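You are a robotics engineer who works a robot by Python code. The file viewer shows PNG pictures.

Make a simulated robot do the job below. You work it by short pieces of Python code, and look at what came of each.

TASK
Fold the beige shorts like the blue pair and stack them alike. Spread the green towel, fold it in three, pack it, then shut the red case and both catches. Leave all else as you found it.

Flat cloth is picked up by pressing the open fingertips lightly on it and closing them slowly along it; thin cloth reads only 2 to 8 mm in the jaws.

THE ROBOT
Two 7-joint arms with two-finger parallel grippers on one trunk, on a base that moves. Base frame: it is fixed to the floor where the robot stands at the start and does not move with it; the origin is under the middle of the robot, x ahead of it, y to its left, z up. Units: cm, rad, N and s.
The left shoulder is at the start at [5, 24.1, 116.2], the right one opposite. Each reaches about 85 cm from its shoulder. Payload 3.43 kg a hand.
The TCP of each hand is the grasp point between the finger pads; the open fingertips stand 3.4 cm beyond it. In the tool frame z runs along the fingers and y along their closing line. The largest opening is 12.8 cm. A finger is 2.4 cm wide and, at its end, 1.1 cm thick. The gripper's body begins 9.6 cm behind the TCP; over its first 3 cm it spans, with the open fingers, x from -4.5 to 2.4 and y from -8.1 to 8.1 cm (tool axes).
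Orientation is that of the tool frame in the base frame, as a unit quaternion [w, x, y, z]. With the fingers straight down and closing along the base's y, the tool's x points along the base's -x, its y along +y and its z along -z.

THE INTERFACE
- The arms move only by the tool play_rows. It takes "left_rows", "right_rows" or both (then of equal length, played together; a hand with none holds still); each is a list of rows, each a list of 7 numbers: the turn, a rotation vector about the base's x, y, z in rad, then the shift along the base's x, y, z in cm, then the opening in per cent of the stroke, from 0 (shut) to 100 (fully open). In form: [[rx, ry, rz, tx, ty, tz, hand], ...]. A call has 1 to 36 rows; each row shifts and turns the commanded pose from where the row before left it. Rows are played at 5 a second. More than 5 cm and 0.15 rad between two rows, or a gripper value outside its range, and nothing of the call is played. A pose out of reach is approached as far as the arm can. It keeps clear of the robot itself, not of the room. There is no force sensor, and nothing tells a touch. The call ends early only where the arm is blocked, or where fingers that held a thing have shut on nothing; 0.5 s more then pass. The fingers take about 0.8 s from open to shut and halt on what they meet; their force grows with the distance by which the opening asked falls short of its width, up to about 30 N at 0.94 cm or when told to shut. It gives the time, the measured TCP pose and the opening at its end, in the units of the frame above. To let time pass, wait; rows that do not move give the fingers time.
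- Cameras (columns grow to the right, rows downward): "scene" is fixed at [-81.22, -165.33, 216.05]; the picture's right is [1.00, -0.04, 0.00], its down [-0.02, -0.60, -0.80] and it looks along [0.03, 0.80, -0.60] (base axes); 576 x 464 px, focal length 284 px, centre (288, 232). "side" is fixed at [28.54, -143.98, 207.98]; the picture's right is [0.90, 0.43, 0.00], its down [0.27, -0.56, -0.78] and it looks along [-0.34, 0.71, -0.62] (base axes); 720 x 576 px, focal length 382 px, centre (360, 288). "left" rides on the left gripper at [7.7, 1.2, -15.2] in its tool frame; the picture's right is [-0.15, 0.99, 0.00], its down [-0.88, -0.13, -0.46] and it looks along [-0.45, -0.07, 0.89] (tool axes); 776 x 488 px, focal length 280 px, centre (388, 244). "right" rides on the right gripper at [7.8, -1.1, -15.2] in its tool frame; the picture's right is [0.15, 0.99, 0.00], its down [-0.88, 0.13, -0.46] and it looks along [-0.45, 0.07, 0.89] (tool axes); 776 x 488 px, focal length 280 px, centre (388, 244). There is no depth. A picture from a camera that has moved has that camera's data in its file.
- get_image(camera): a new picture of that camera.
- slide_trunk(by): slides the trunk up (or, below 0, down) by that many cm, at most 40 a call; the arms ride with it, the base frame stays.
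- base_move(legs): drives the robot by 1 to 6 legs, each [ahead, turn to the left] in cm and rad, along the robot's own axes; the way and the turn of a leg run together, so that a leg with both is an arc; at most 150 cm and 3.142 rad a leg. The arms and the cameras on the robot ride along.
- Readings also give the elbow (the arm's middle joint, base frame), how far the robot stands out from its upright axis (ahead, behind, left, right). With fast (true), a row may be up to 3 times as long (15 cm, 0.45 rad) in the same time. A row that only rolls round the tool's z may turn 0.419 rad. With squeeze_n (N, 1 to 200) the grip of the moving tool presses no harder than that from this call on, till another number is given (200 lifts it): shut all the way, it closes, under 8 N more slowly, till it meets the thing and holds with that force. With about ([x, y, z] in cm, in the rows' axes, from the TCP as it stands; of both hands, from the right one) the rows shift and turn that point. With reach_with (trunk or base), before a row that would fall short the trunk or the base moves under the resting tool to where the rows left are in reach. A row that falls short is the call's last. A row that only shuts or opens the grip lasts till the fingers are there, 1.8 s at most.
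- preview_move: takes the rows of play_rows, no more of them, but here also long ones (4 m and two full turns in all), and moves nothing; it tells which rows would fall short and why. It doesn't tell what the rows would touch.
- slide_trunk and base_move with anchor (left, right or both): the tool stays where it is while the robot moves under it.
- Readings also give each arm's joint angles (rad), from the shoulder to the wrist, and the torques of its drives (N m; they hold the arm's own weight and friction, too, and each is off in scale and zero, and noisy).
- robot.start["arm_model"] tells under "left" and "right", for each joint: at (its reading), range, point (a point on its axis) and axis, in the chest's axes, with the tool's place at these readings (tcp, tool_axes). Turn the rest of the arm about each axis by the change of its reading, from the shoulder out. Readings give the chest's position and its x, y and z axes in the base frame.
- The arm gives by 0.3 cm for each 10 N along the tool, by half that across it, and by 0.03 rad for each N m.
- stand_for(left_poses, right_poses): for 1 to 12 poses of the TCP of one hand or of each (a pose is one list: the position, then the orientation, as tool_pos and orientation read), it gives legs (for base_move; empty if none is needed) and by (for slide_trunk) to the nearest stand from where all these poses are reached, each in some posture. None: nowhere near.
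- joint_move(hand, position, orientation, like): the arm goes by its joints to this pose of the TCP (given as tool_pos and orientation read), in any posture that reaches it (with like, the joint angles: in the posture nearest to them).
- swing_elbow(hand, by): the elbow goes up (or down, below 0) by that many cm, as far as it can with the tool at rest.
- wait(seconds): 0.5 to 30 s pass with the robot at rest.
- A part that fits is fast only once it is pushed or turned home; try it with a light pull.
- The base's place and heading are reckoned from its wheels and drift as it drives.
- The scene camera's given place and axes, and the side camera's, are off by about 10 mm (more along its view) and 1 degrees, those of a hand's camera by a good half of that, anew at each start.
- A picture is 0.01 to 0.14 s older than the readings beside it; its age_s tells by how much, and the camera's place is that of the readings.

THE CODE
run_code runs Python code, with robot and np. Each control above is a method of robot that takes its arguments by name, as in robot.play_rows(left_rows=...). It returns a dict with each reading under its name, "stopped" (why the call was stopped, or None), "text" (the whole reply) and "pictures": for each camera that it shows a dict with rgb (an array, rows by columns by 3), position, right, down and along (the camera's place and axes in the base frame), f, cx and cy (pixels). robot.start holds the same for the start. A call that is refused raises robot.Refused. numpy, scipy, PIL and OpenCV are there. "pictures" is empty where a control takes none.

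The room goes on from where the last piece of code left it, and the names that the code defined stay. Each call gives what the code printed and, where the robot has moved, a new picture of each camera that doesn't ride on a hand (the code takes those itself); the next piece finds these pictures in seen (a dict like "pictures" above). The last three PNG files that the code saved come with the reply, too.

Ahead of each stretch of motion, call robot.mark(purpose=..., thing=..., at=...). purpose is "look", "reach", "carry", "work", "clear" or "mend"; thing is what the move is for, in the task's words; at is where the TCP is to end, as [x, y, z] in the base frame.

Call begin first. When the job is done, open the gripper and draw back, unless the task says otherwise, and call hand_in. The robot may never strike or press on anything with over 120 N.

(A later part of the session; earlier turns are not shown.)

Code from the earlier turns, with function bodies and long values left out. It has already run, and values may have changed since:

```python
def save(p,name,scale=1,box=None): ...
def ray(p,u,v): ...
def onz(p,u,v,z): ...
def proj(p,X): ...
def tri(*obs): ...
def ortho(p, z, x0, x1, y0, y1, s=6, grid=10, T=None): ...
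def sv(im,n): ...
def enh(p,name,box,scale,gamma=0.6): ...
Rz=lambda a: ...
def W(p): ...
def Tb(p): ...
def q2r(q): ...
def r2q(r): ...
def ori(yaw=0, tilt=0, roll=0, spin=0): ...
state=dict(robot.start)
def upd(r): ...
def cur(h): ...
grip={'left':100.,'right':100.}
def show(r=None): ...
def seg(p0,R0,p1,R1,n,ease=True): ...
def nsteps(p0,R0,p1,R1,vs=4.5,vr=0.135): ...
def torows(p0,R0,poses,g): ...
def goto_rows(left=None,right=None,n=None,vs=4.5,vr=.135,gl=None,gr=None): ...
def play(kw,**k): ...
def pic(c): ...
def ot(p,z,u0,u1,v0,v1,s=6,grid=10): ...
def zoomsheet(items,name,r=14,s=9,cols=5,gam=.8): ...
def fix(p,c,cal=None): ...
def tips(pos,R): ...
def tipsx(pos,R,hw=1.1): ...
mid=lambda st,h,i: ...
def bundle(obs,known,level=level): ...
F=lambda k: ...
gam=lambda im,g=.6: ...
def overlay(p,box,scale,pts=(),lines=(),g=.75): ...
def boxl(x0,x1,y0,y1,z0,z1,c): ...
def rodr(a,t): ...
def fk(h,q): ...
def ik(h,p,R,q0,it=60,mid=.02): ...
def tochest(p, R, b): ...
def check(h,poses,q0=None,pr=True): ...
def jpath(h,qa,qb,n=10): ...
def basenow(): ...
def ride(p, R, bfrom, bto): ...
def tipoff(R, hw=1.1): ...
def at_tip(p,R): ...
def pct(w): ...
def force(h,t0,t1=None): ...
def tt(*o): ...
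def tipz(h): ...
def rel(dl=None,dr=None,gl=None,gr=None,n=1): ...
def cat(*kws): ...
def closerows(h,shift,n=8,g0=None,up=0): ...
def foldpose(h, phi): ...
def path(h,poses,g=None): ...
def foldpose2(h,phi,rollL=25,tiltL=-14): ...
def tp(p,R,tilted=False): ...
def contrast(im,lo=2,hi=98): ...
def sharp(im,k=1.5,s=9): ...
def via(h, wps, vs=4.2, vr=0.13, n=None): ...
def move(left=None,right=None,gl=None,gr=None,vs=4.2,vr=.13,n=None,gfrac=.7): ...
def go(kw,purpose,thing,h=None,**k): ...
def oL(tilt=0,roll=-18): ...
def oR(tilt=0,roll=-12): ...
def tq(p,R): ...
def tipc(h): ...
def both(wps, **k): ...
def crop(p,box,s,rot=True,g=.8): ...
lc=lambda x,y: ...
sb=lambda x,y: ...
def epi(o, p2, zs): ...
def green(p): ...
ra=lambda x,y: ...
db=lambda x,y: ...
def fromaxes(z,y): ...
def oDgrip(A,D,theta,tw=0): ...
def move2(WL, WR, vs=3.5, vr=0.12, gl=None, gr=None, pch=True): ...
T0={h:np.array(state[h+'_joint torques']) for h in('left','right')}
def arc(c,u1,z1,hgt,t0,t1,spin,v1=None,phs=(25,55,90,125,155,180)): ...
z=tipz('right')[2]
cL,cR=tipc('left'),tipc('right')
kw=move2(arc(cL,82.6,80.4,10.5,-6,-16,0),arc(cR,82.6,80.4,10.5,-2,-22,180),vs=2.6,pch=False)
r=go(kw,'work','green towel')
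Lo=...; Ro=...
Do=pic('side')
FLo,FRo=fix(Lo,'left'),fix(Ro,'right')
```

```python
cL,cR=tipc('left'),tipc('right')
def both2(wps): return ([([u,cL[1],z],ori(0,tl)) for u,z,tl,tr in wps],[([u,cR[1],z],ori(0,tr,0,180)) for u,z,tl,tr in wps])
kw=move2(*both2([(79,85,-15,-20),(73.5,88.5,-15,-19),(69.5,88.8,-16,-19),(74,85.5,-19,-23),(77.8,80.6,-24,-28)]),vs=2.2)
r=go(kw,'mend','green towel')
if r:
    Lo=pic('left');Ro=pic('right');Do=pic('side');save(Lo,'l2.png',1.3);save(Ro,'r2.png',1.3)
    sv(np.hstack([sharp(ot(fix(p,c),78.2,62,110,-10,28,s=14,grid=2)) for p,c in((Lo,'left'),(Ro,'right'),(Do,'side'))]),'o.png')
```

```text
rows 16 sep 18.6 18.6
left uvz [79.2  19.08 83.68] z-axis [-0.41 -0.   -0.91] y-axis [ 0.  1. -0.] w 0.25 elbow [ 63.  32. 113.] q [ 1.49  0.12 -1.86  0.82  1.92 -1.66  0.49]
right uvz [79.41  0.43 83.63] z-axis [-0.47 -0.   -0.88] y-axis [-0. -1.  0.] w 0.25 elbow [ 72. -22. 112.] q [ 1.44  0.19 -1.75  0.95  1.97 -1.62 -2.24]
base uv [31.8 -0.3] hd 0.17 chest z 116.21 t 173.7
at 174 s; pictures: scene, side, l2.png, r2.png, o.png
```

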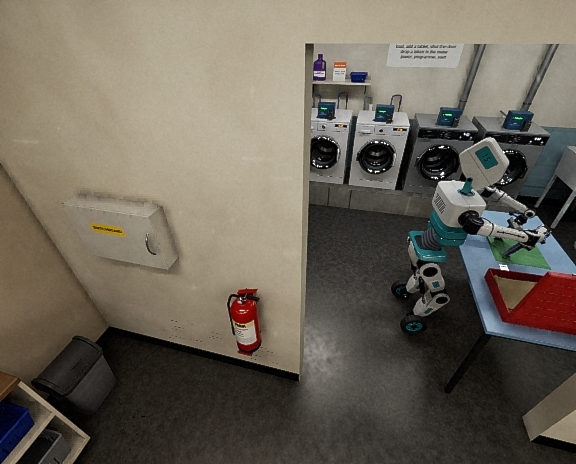

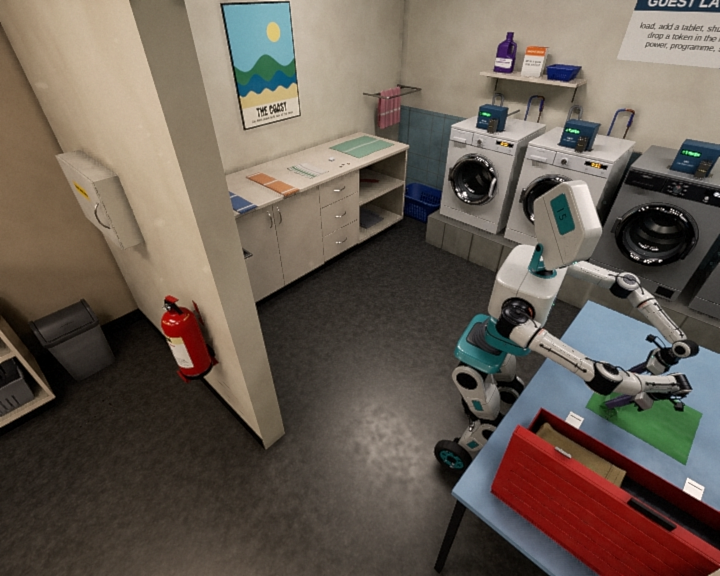

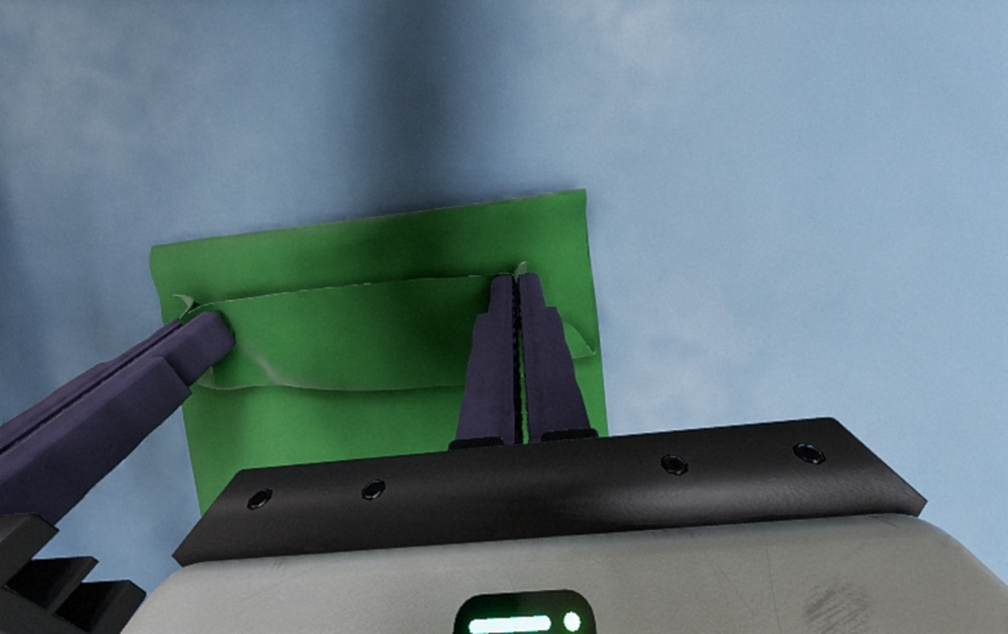

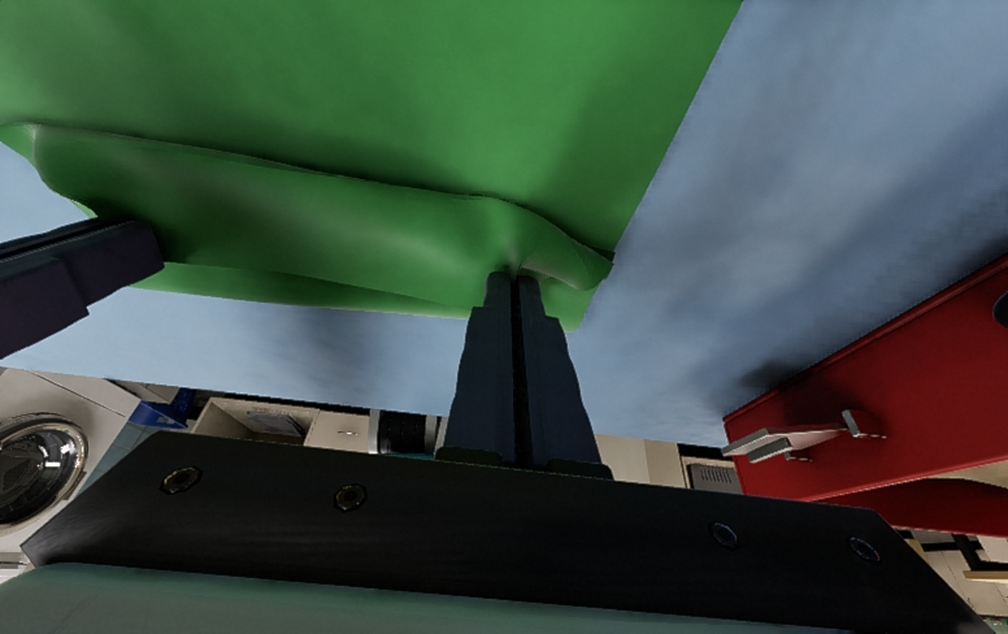

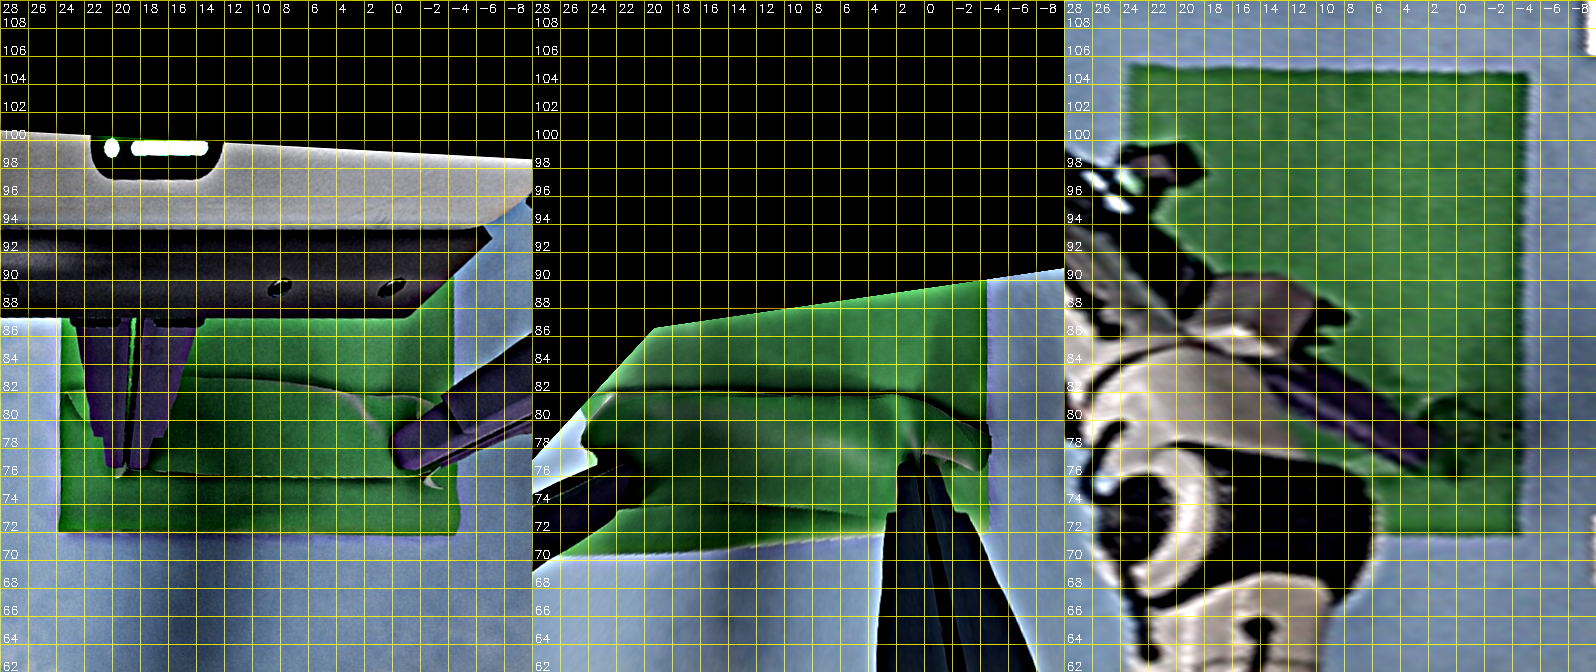

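```python
cL,cR=tipc('left'),tipc('right')
kw=move2(*both2([(76,86,-20,-23),(69,91,-12,-14),(61.5,88.5,-8,-8),(59,85.5,-8,-7)]),vs=2.8)
r=go(kw,'mend','green towel')
sv(crop(pic('side'),(530,330,720,470),6,False,.7),'b.png')
if r:
    kw=move2(*both2([(62,87.5,-10,-10),(67,88.6,-16,-18),(72.5,86.8,-23,-28),(76.3,83.8,-28,-35),(77.8,80.9,-30,-38)]),vs=2.2)
    r=go(kw,'work','green towel')
    Lo=pic('left');Ro=pic('right');Do=pic('side');save(Lo,'l2.png',1.3)
    sv(np.hstack([sharp(ot(fix(p,c),78.2,62,110,-10,28,s=14,grid=2)) for p,c in((Lo,'left'),(Ro,'right'),(Do,'side'))]),'o.png')
```

```text
rows 12 sep 18.6 18.6
left uvz [59.54 19.07 88.9 ] z-axis [-0.14  0.   -0.99] y-axis [-0.01  1.    0.  ] w 0.25 elbow [ 54.  47. 120.] q [ 1.76  0.69 -1.92  2.21  1.69 -1.34  1.3 ]
right uvz [59.46  0.39 88.86] z-axis [-0.12  0.01 -0.99] y-axis [-0.   -1.   -0.01] w 0.25 elbow [ 71. -28. 119.] q [ 1.69  0.38 -1.82  2.17  1.66 -1.28 -1.21]
base uv [31.8 -0.3] hd 0.17 chest z 116.23 t 176.6
rows 13 sep 18.6 18.7
left uvz [79.49 19.01 83.85] z-axis [-0.5  -0.   -0.87] y-axis [ 0.  1. -0.] w 0.25 elbow [ 63.  27. 112.] q [ 1.45 -0.01 -1.88  0.52  1.96 -1.8   0.35]
right uvz [79.94  0.37 83.61] z-axis [-0.61 -0.01 -0.79] y-axis [ 0.01 -1.    0.01] w 0.25 elbow [ 70. -16. 110.] q [ 1.38 -0.01 -1.77  0.48  2.05 -1.85 -2.48]
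base uv [31.8 -0.3] hd 0.17 chest z 115.93 t 179.9
at 180 s; pictures: scene, side, b.png, l2.png, o.png
```

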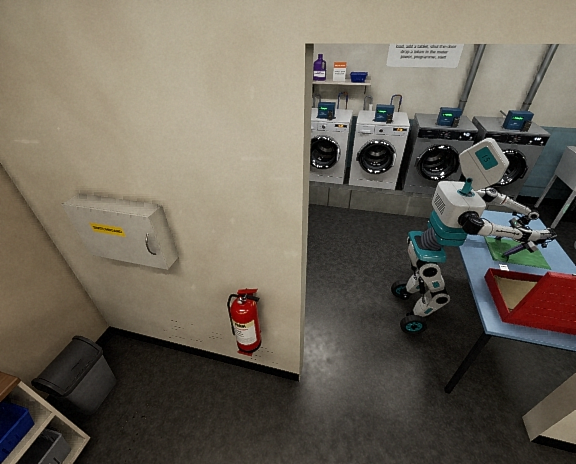

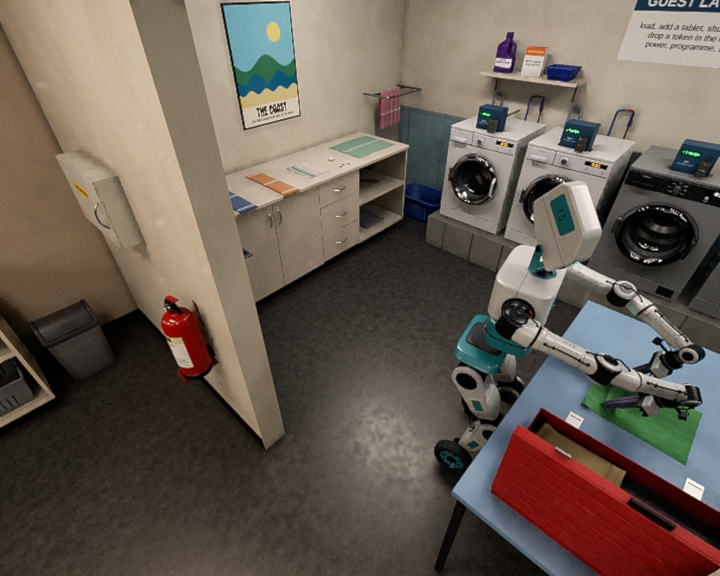

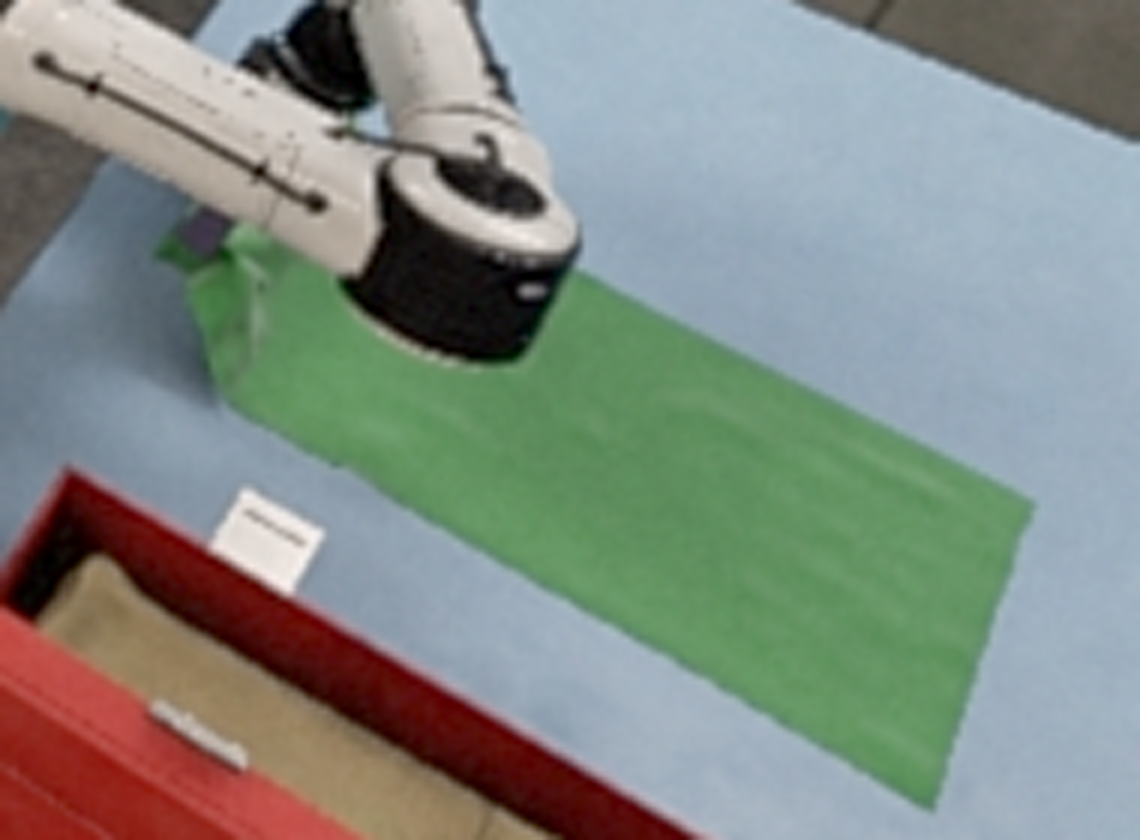

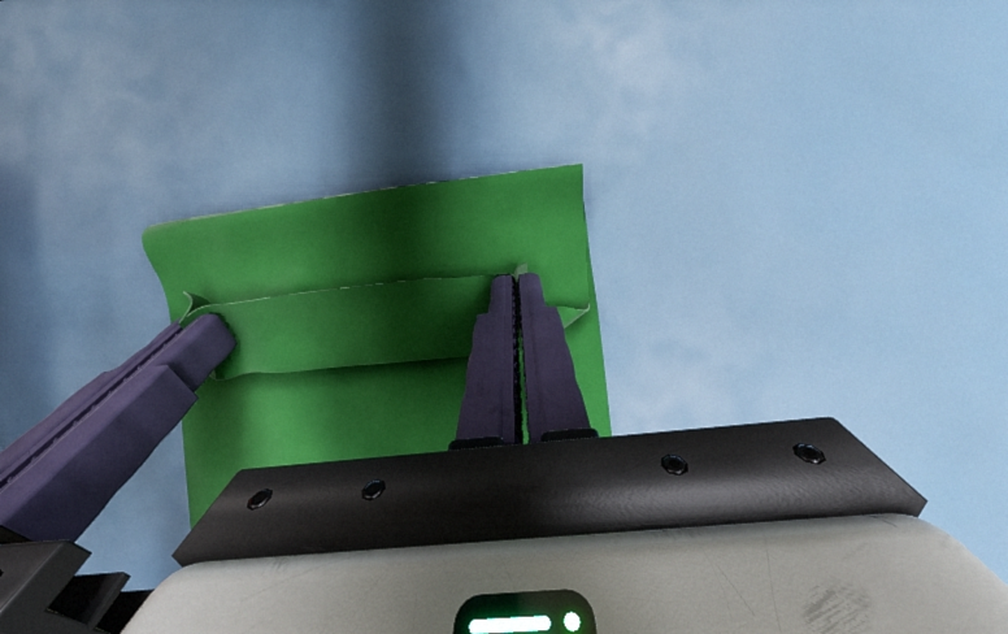

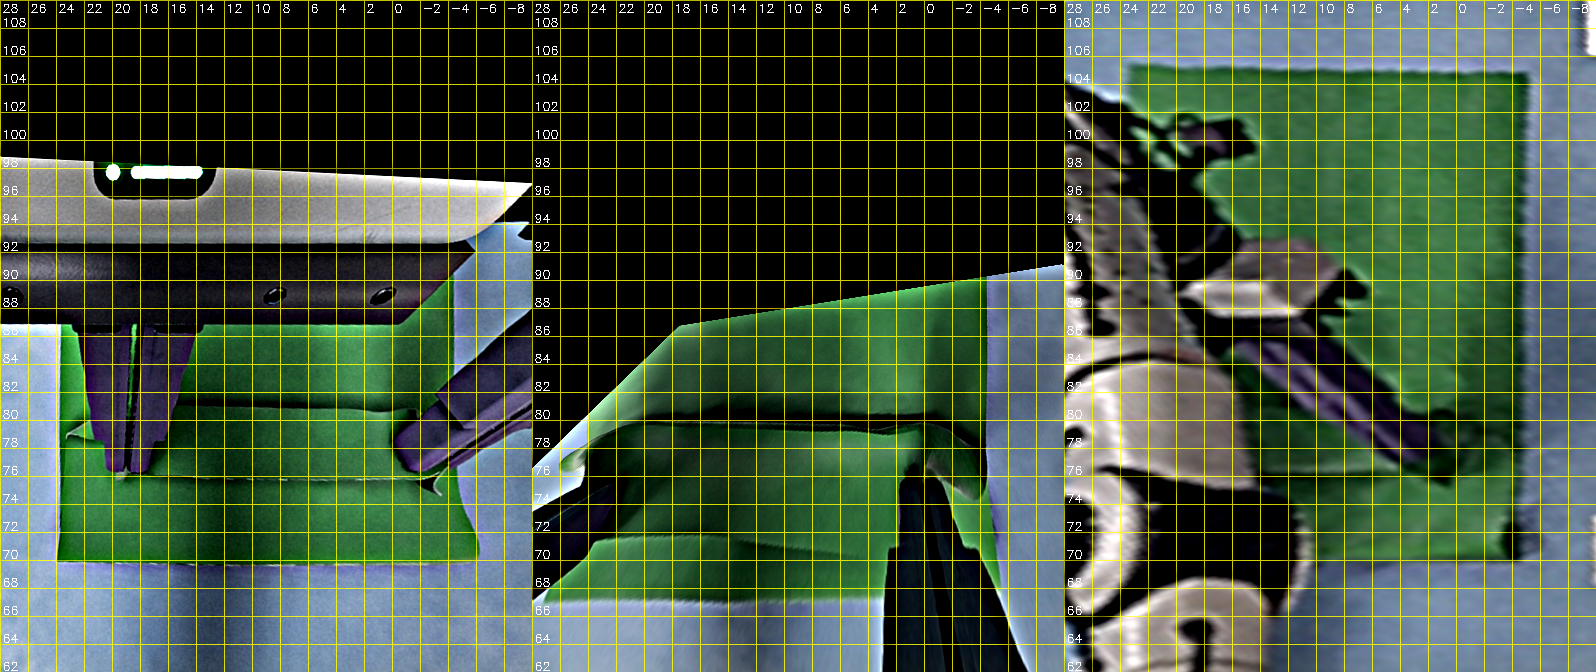

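```python
cL,cR=tipc('left'),tipc('right')
kw=cat(rel([0,.4,0],[0,-.4,0],gl=pct(4.3),gr=pct(4.3),n=3),rel([0,0,0],[0,0,0],gl=pct(4.3),gr=pct(4.3)))
robot.mark(purpose='clear',thing='green towel',at=W([86,-1,93]).tolist())
r=play(kw)
kw=move2([([79.5,cL[1]+.4,84],ori(0,-24)),([83,cL[1]+.5,89],ori(0,-10)),([89,20,94],ori(0,8))],[([79.5,cR[1]-.4,84],ori(0,-31,0,180)),([83,cR[1]-.6,89],ori(0,-15,0,180)),([89,-1,94],ori(0,8,0,180))],vs=3)
r=go(kw,'clear','green towel')
Lp=pic('left');Rp=pic('right');Dp=pic('side');save(Lp,'l.png',1.3);save(Rp,'r.png',1.3)
sv(np.hstack([sharp(ot(fix(p,c),77.9,62,110,-10,28,s=14,grid=2)) for p,c in((Lp,'left'),(Rp,'right'),(Dp,'side'))]),'o.png')
```

```text
rows 9 sep 19.5 21.0
left uvz [88.5  20.   97.43] z-axis [ 0.13 -0.   -0.99] y-axis [0. 1. 0.] w 4.25 elbow [ 60.  37. 123.] q [ 1.8   0.3  -1.83  1.16  1.76 -1.39  0.66]
right uvz [88.54 -1.   97.37] z-axis [ 0.14  0.01 -0.99] y-axis [ 0. -1. -0.] w 4.35 elbow [ 71. -27. 123.] q [ 1.82  0.37 -1.81  1.37  1.7  -1.41 -2.  ]
base uv [31.8 -0.3] hd 0.17 chest z 116.24 t 183.2
at 183 s; pictures: scene, side, l.png, r.png, o.png
```

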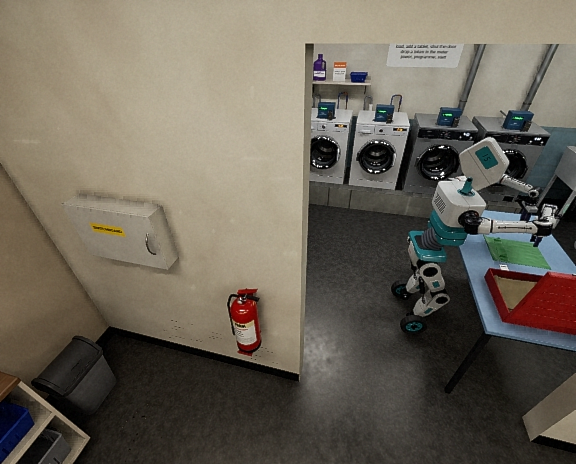

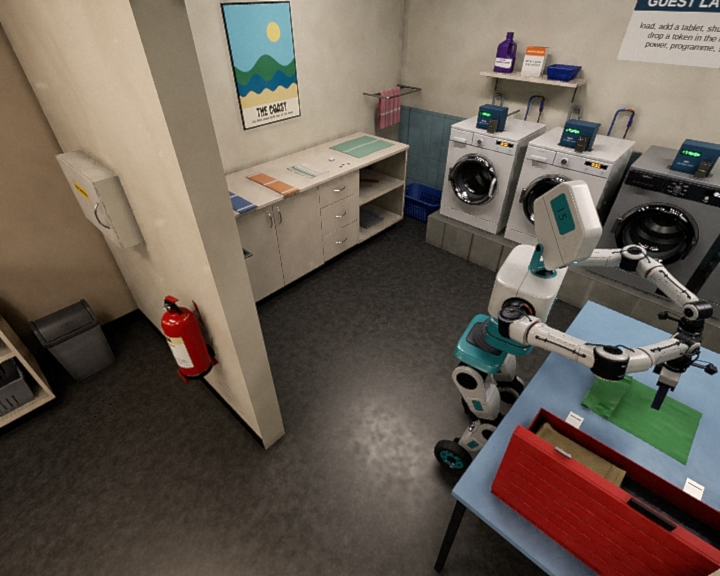

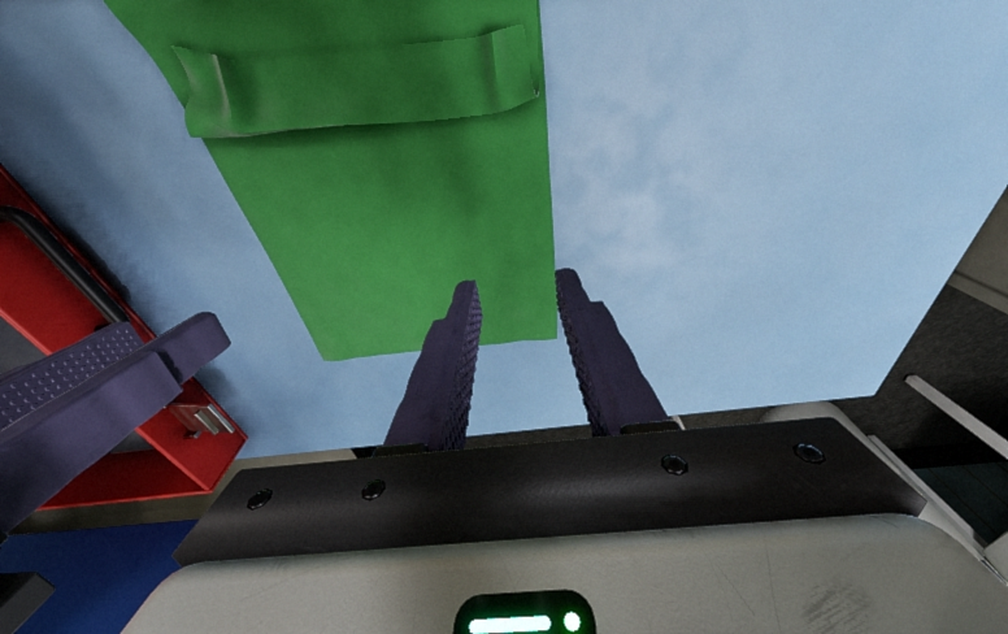

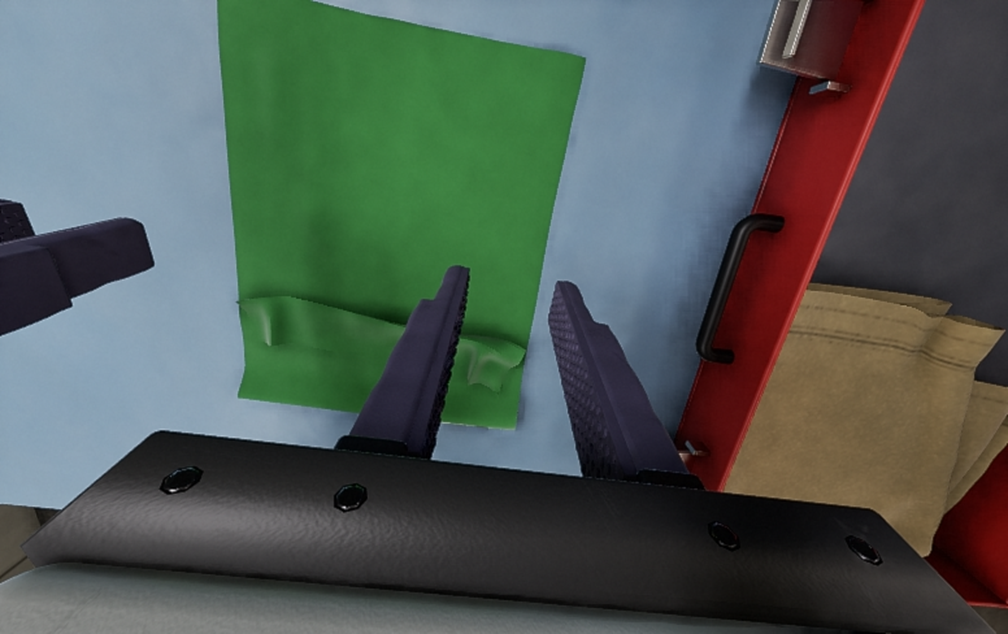

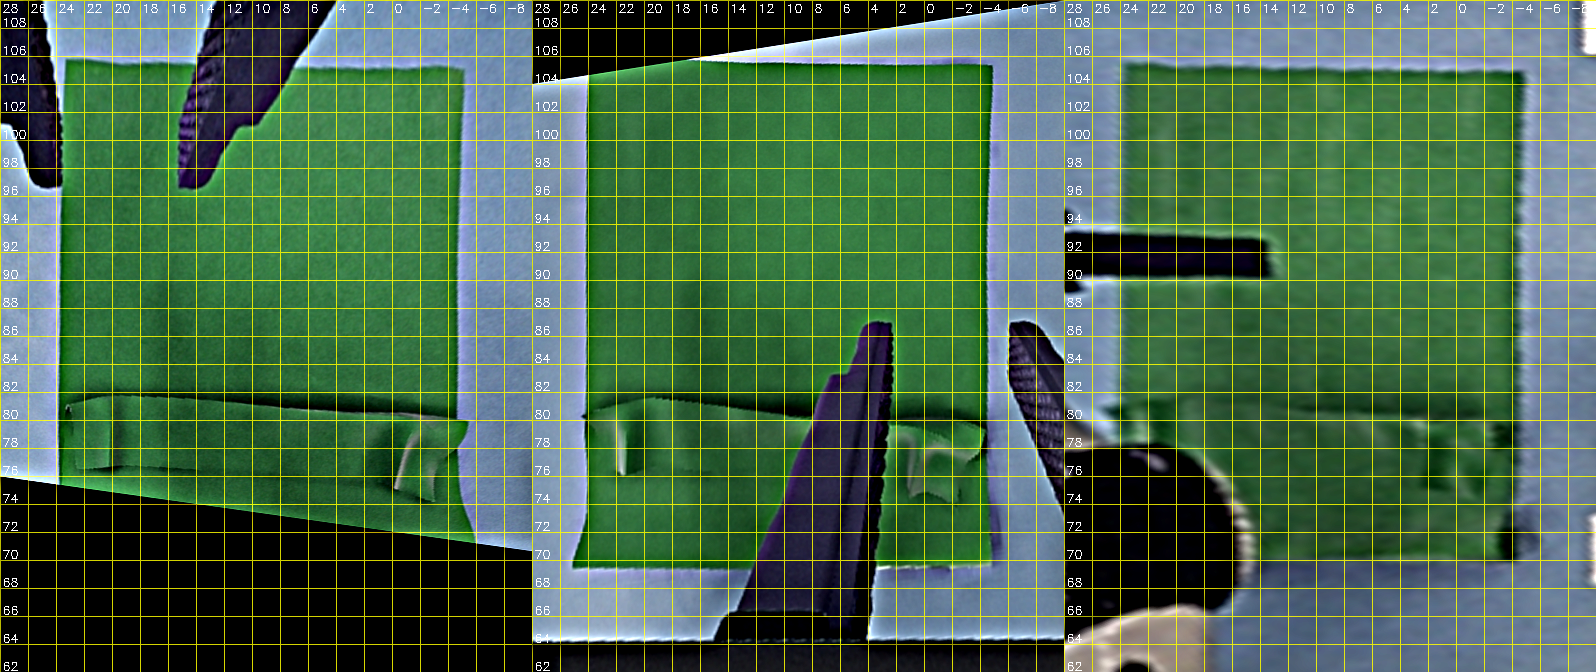

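```python
sL=ori(0,1.2,0,-90);sR=ori(0,1.2,0,90)
kw=move2([([78,19.3,88],ori(0,3,0,-60)),([74.0,19,81.5],sL)],[([78,0,88],ori(0,3,0,120)),([73.3,.5,81.5],sR)],gl=0,gr=0,vs=4,vr=.125)
r=go(kw,'mend','green towel')
if r:
    T0={h:np.array(state[h+'_joint torques']) for h in('left','right')}
    r=play(rel([0,0,78.1-tipc('left')[2]],[0,0,78.1-tipc('right')[2]],n=3))
    for h in('left','right'): print(h,tipc(h),force(h,T0[h]),Tb(cur(h)[1].apply([0,1,0])).round(3))
    Lp=pic('left');Rp=pic('right');save(Lp,'l.png',1.3);save(Rp,'r.png',1.3)
```

```text
rows 16 sep 18.5 20.9
left uvz [73.86 18.99 84.78] z-axis [ 0.03 -0.01 -1.  ] y-axis [1.   0.   0.03] w 0.0 elbow [ 57.  43. 118.] q [ 1.65  0.53 -1.92  1.77  1.56 -1.23 -0.51]
right uvz [73.15  0.52 84.88] z-axis [ 0.02  0.   -1.  ] y-axis [-1.    0.   -0.02] w 0.0 elbow [ 71. -27. 120.] q [ 1.71  0.36 -1.99  1.83  1.59 -1.18  0.04]
base uv [31.8 -0.3] hd 0.17 chest z 116.28 t 186.9
left [74.02 18.98 78.2 ] [ 1.6 -1.7 -3.5] [1.    0.002 0.027]
right [73.26  0.5  78.29] [ 0.1  1.  -2.5] [-1.     0.002 -0.02 ]
at 188 s; pictures: scene, side, l.png, r.png
```

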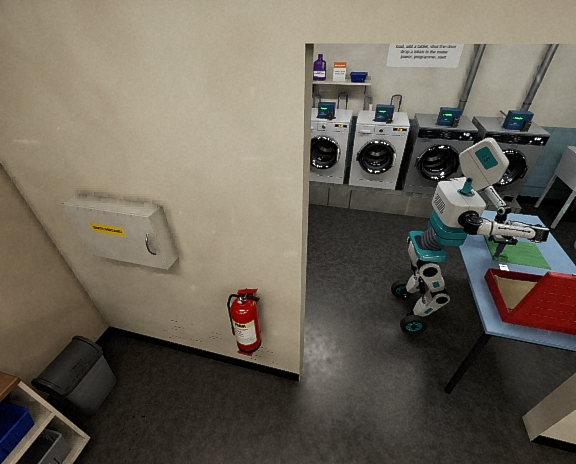

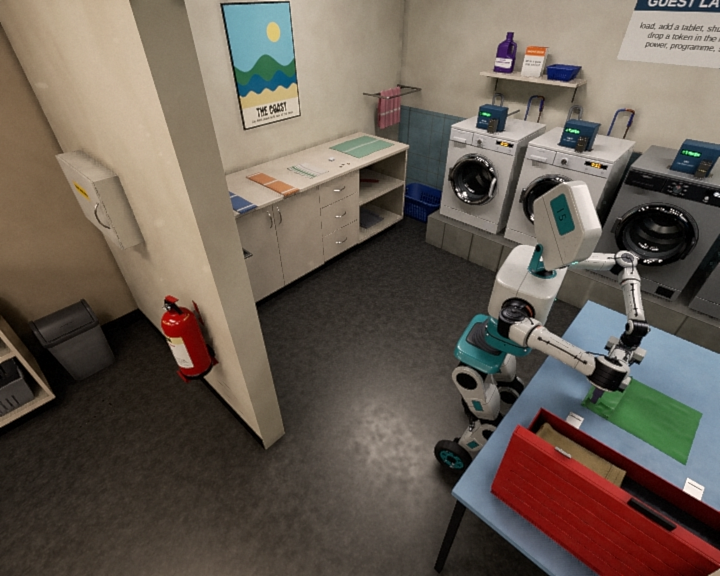

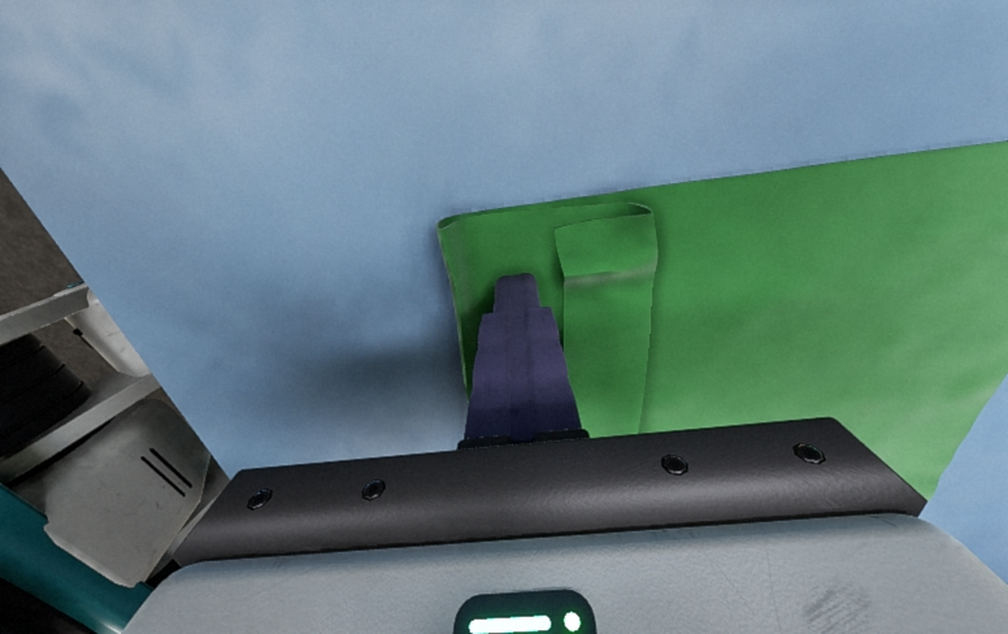

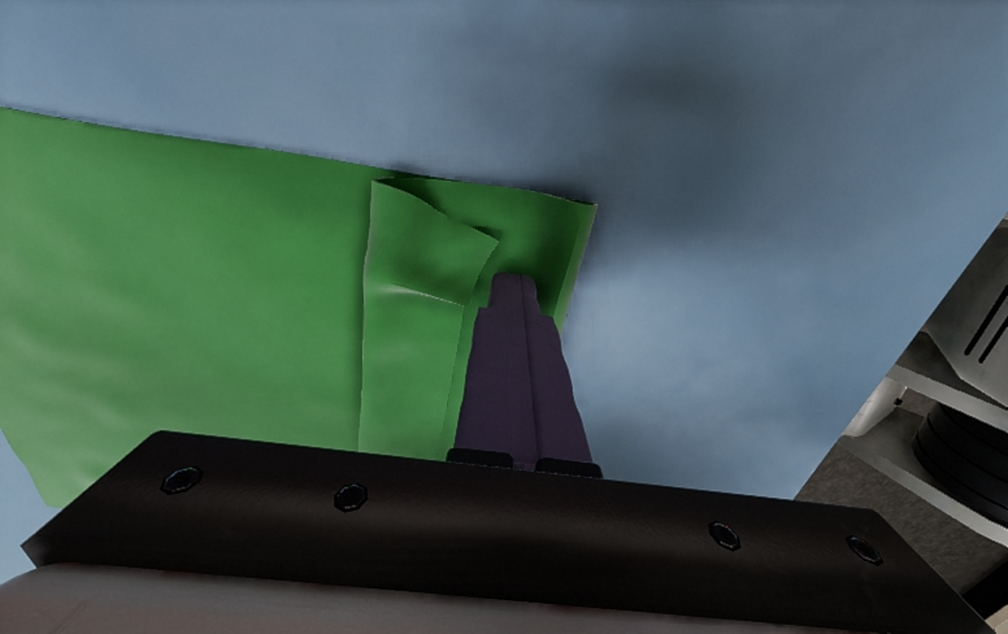

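```python
kw=cat(rel([0,0,-.05],[0,0,-.05]),rel([6.4,0,.1],[6.4,0,.06],gl=100,gr=100,n=12))
robot.mark(purpose='mend',thing='green towel',at=(cur('right')[0]+W([6.4,0,0])).tolist())
r=play(kw);show(r)
for h in('left','right'): print(h,tipc(h),force(h,T0[h]),Tb(cur(h)[1].apply([0,1,0])).round(3))
Lp=pic('left');Rp=pic('right');Dp=pic('side');save(Lp,'l.png',1.3);save(Rp,'r.png',1.3)
sv(np.hstack([sharp(ot(fix(p,c),77.9,62,110,-10,28,s=14,grid=2)) for p,c in((Lp,'left'),(Rp,'right'),(Dp,'side'))]),'o.png')
```

```text
left uvz [80.27 18.98 81.72] z-axis [ 0.02 -0.   -1.  ] y-axis [1.   0.   0.02] w 12.78 elbow [ 60.  39. 115.] q [ 1.56  0.38 -1.91  1.42  1.6  -1.22 -0.7 ]
right uvz [79.56  0.52 81.73] z-axis [ 0.01  0.01 -1.  ] y-axis [-1.    0.   -0.01] w 12.8 elbow [ 72. -26. 117.] q [ 1.62  0.33 -1.99  1.54  1.63 -1.16 -0.2 ]
base uv [31.8 -0.3] hd 0.17 chest z 116.28 t 190.8
left [80.33 18.97 78.32] [ 2.1  0.  -0.3] [1.    0.005 0.018]
right [79.59  0.54 78.33] [ 0.9 -0.  -1.3] [-1.     0.004 -0.009]
at 191 s; pictures: scene, side, l.png, r.png, o.png
```

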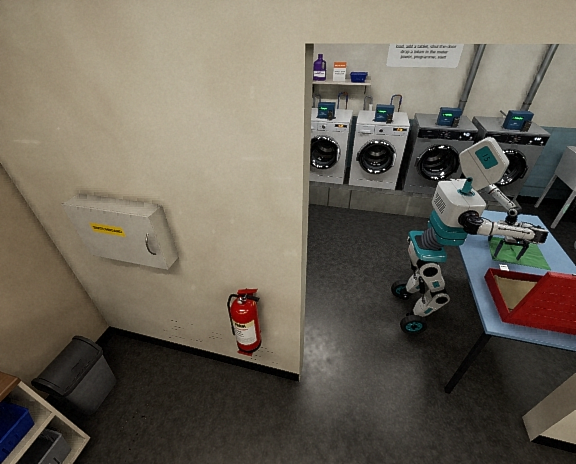

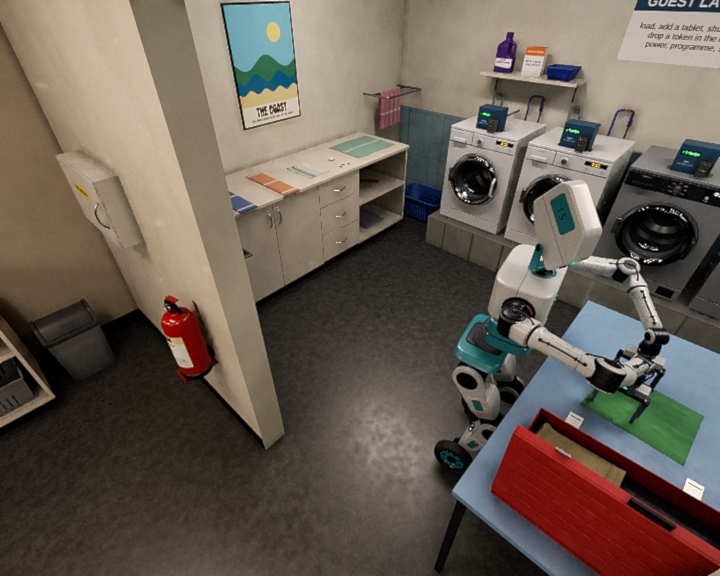

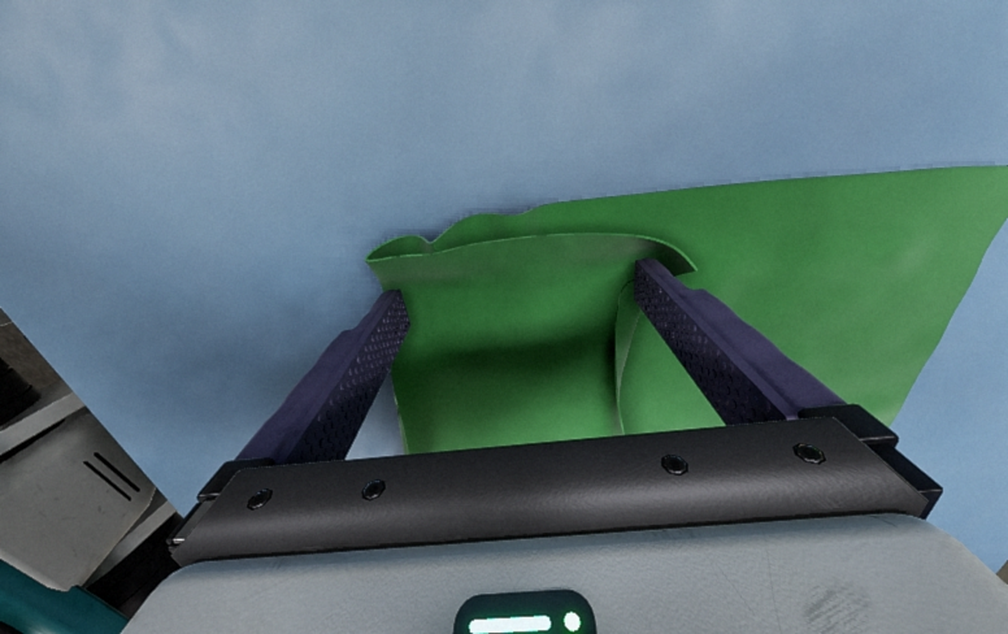

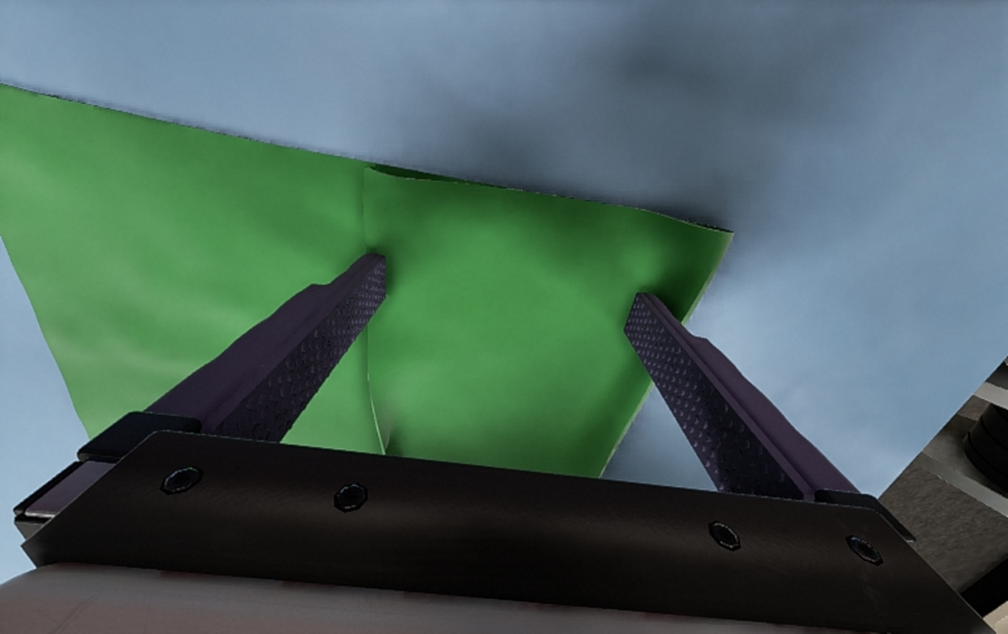

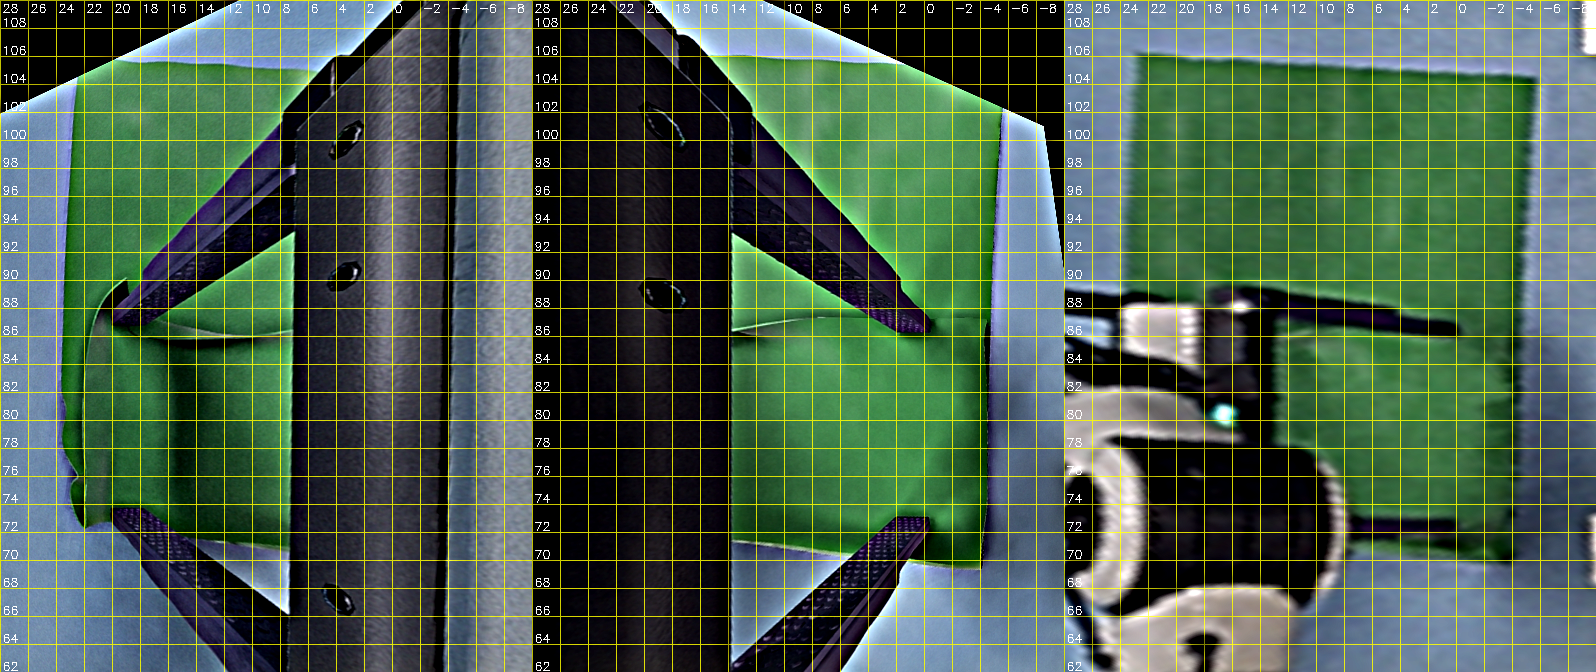

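```python
def levelrow(h,dz):
    y=cur(h)[1].apply([0,1,0]);ax=np.cross(y,[0,0,1.]);ax/=np.linalg.norm(ax)
    return {h+'_rows':[[*map(float,-ax*np.arcsin(y[2])),0,0,float(dz),grip[h]]]}
kw=cat(levelrow('left',-.3),levelrow('right',-.25),rel([-2.7,.5,0],[0,0,0],n=3),rel([-11.3,0,0],[-11.3,0,0],n=8))
robot.mark(purpose='work',thing='green towel',at=(cur('right')[0]+W([-11.3,0,0])).tolist())
r=play(kw);show(r)
for h in('left','right'): print(h,tipc(h),force(h,T0[h]),Tb(cur(h)[1].apply([0,1,0])).round(3))
Lp=pic('left');Rp=pic('right');Dp=pic('side');save(Lp,'l.png',1.3);save(Rp,'r.png',1.3)
sv(np.hstack([sharp(ot(fix(p,c),77.9,52,100,-10,28,s=14,grid=2)) for p,c in((Lp,'left'),(Rp,'right'),(Dp,'side'))]),'o.png')
```

```text
left uvz [66.49 19.4  81.63] z-axis [ 0.01 -0.01 -1.  ] y-axis [1.   0.   0.01] w 12.78 elbow [ 56.  45. 117.] q [ 1.62  0.62 -2.    2.02  1.42 -1.18 -0.32]
right uvz [68.34  0.57 81.69] z-axis [ 0.01  0.   -1.  ] y-axis [-1.    0.   -0.01] w 12.78 elbow [ 72. -26. 118.] q [ 1.67  0.33 -2.05  1.94  1.49 -1.12  0.21]
base uv [31.8 -0.3] hd 0.17 chest z 116.23 t 193.7
left [66.51 19.38 78.23] [ -1.5  -0.9 -10.9] [1.    0.005 0.007]
right [68.37  0.58 78.29] [-2.2  1.4 -7.6] [-1.     0.001 -0.007]
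at 194 s; pictures: scene, side, l.png, r.png, o.png
```

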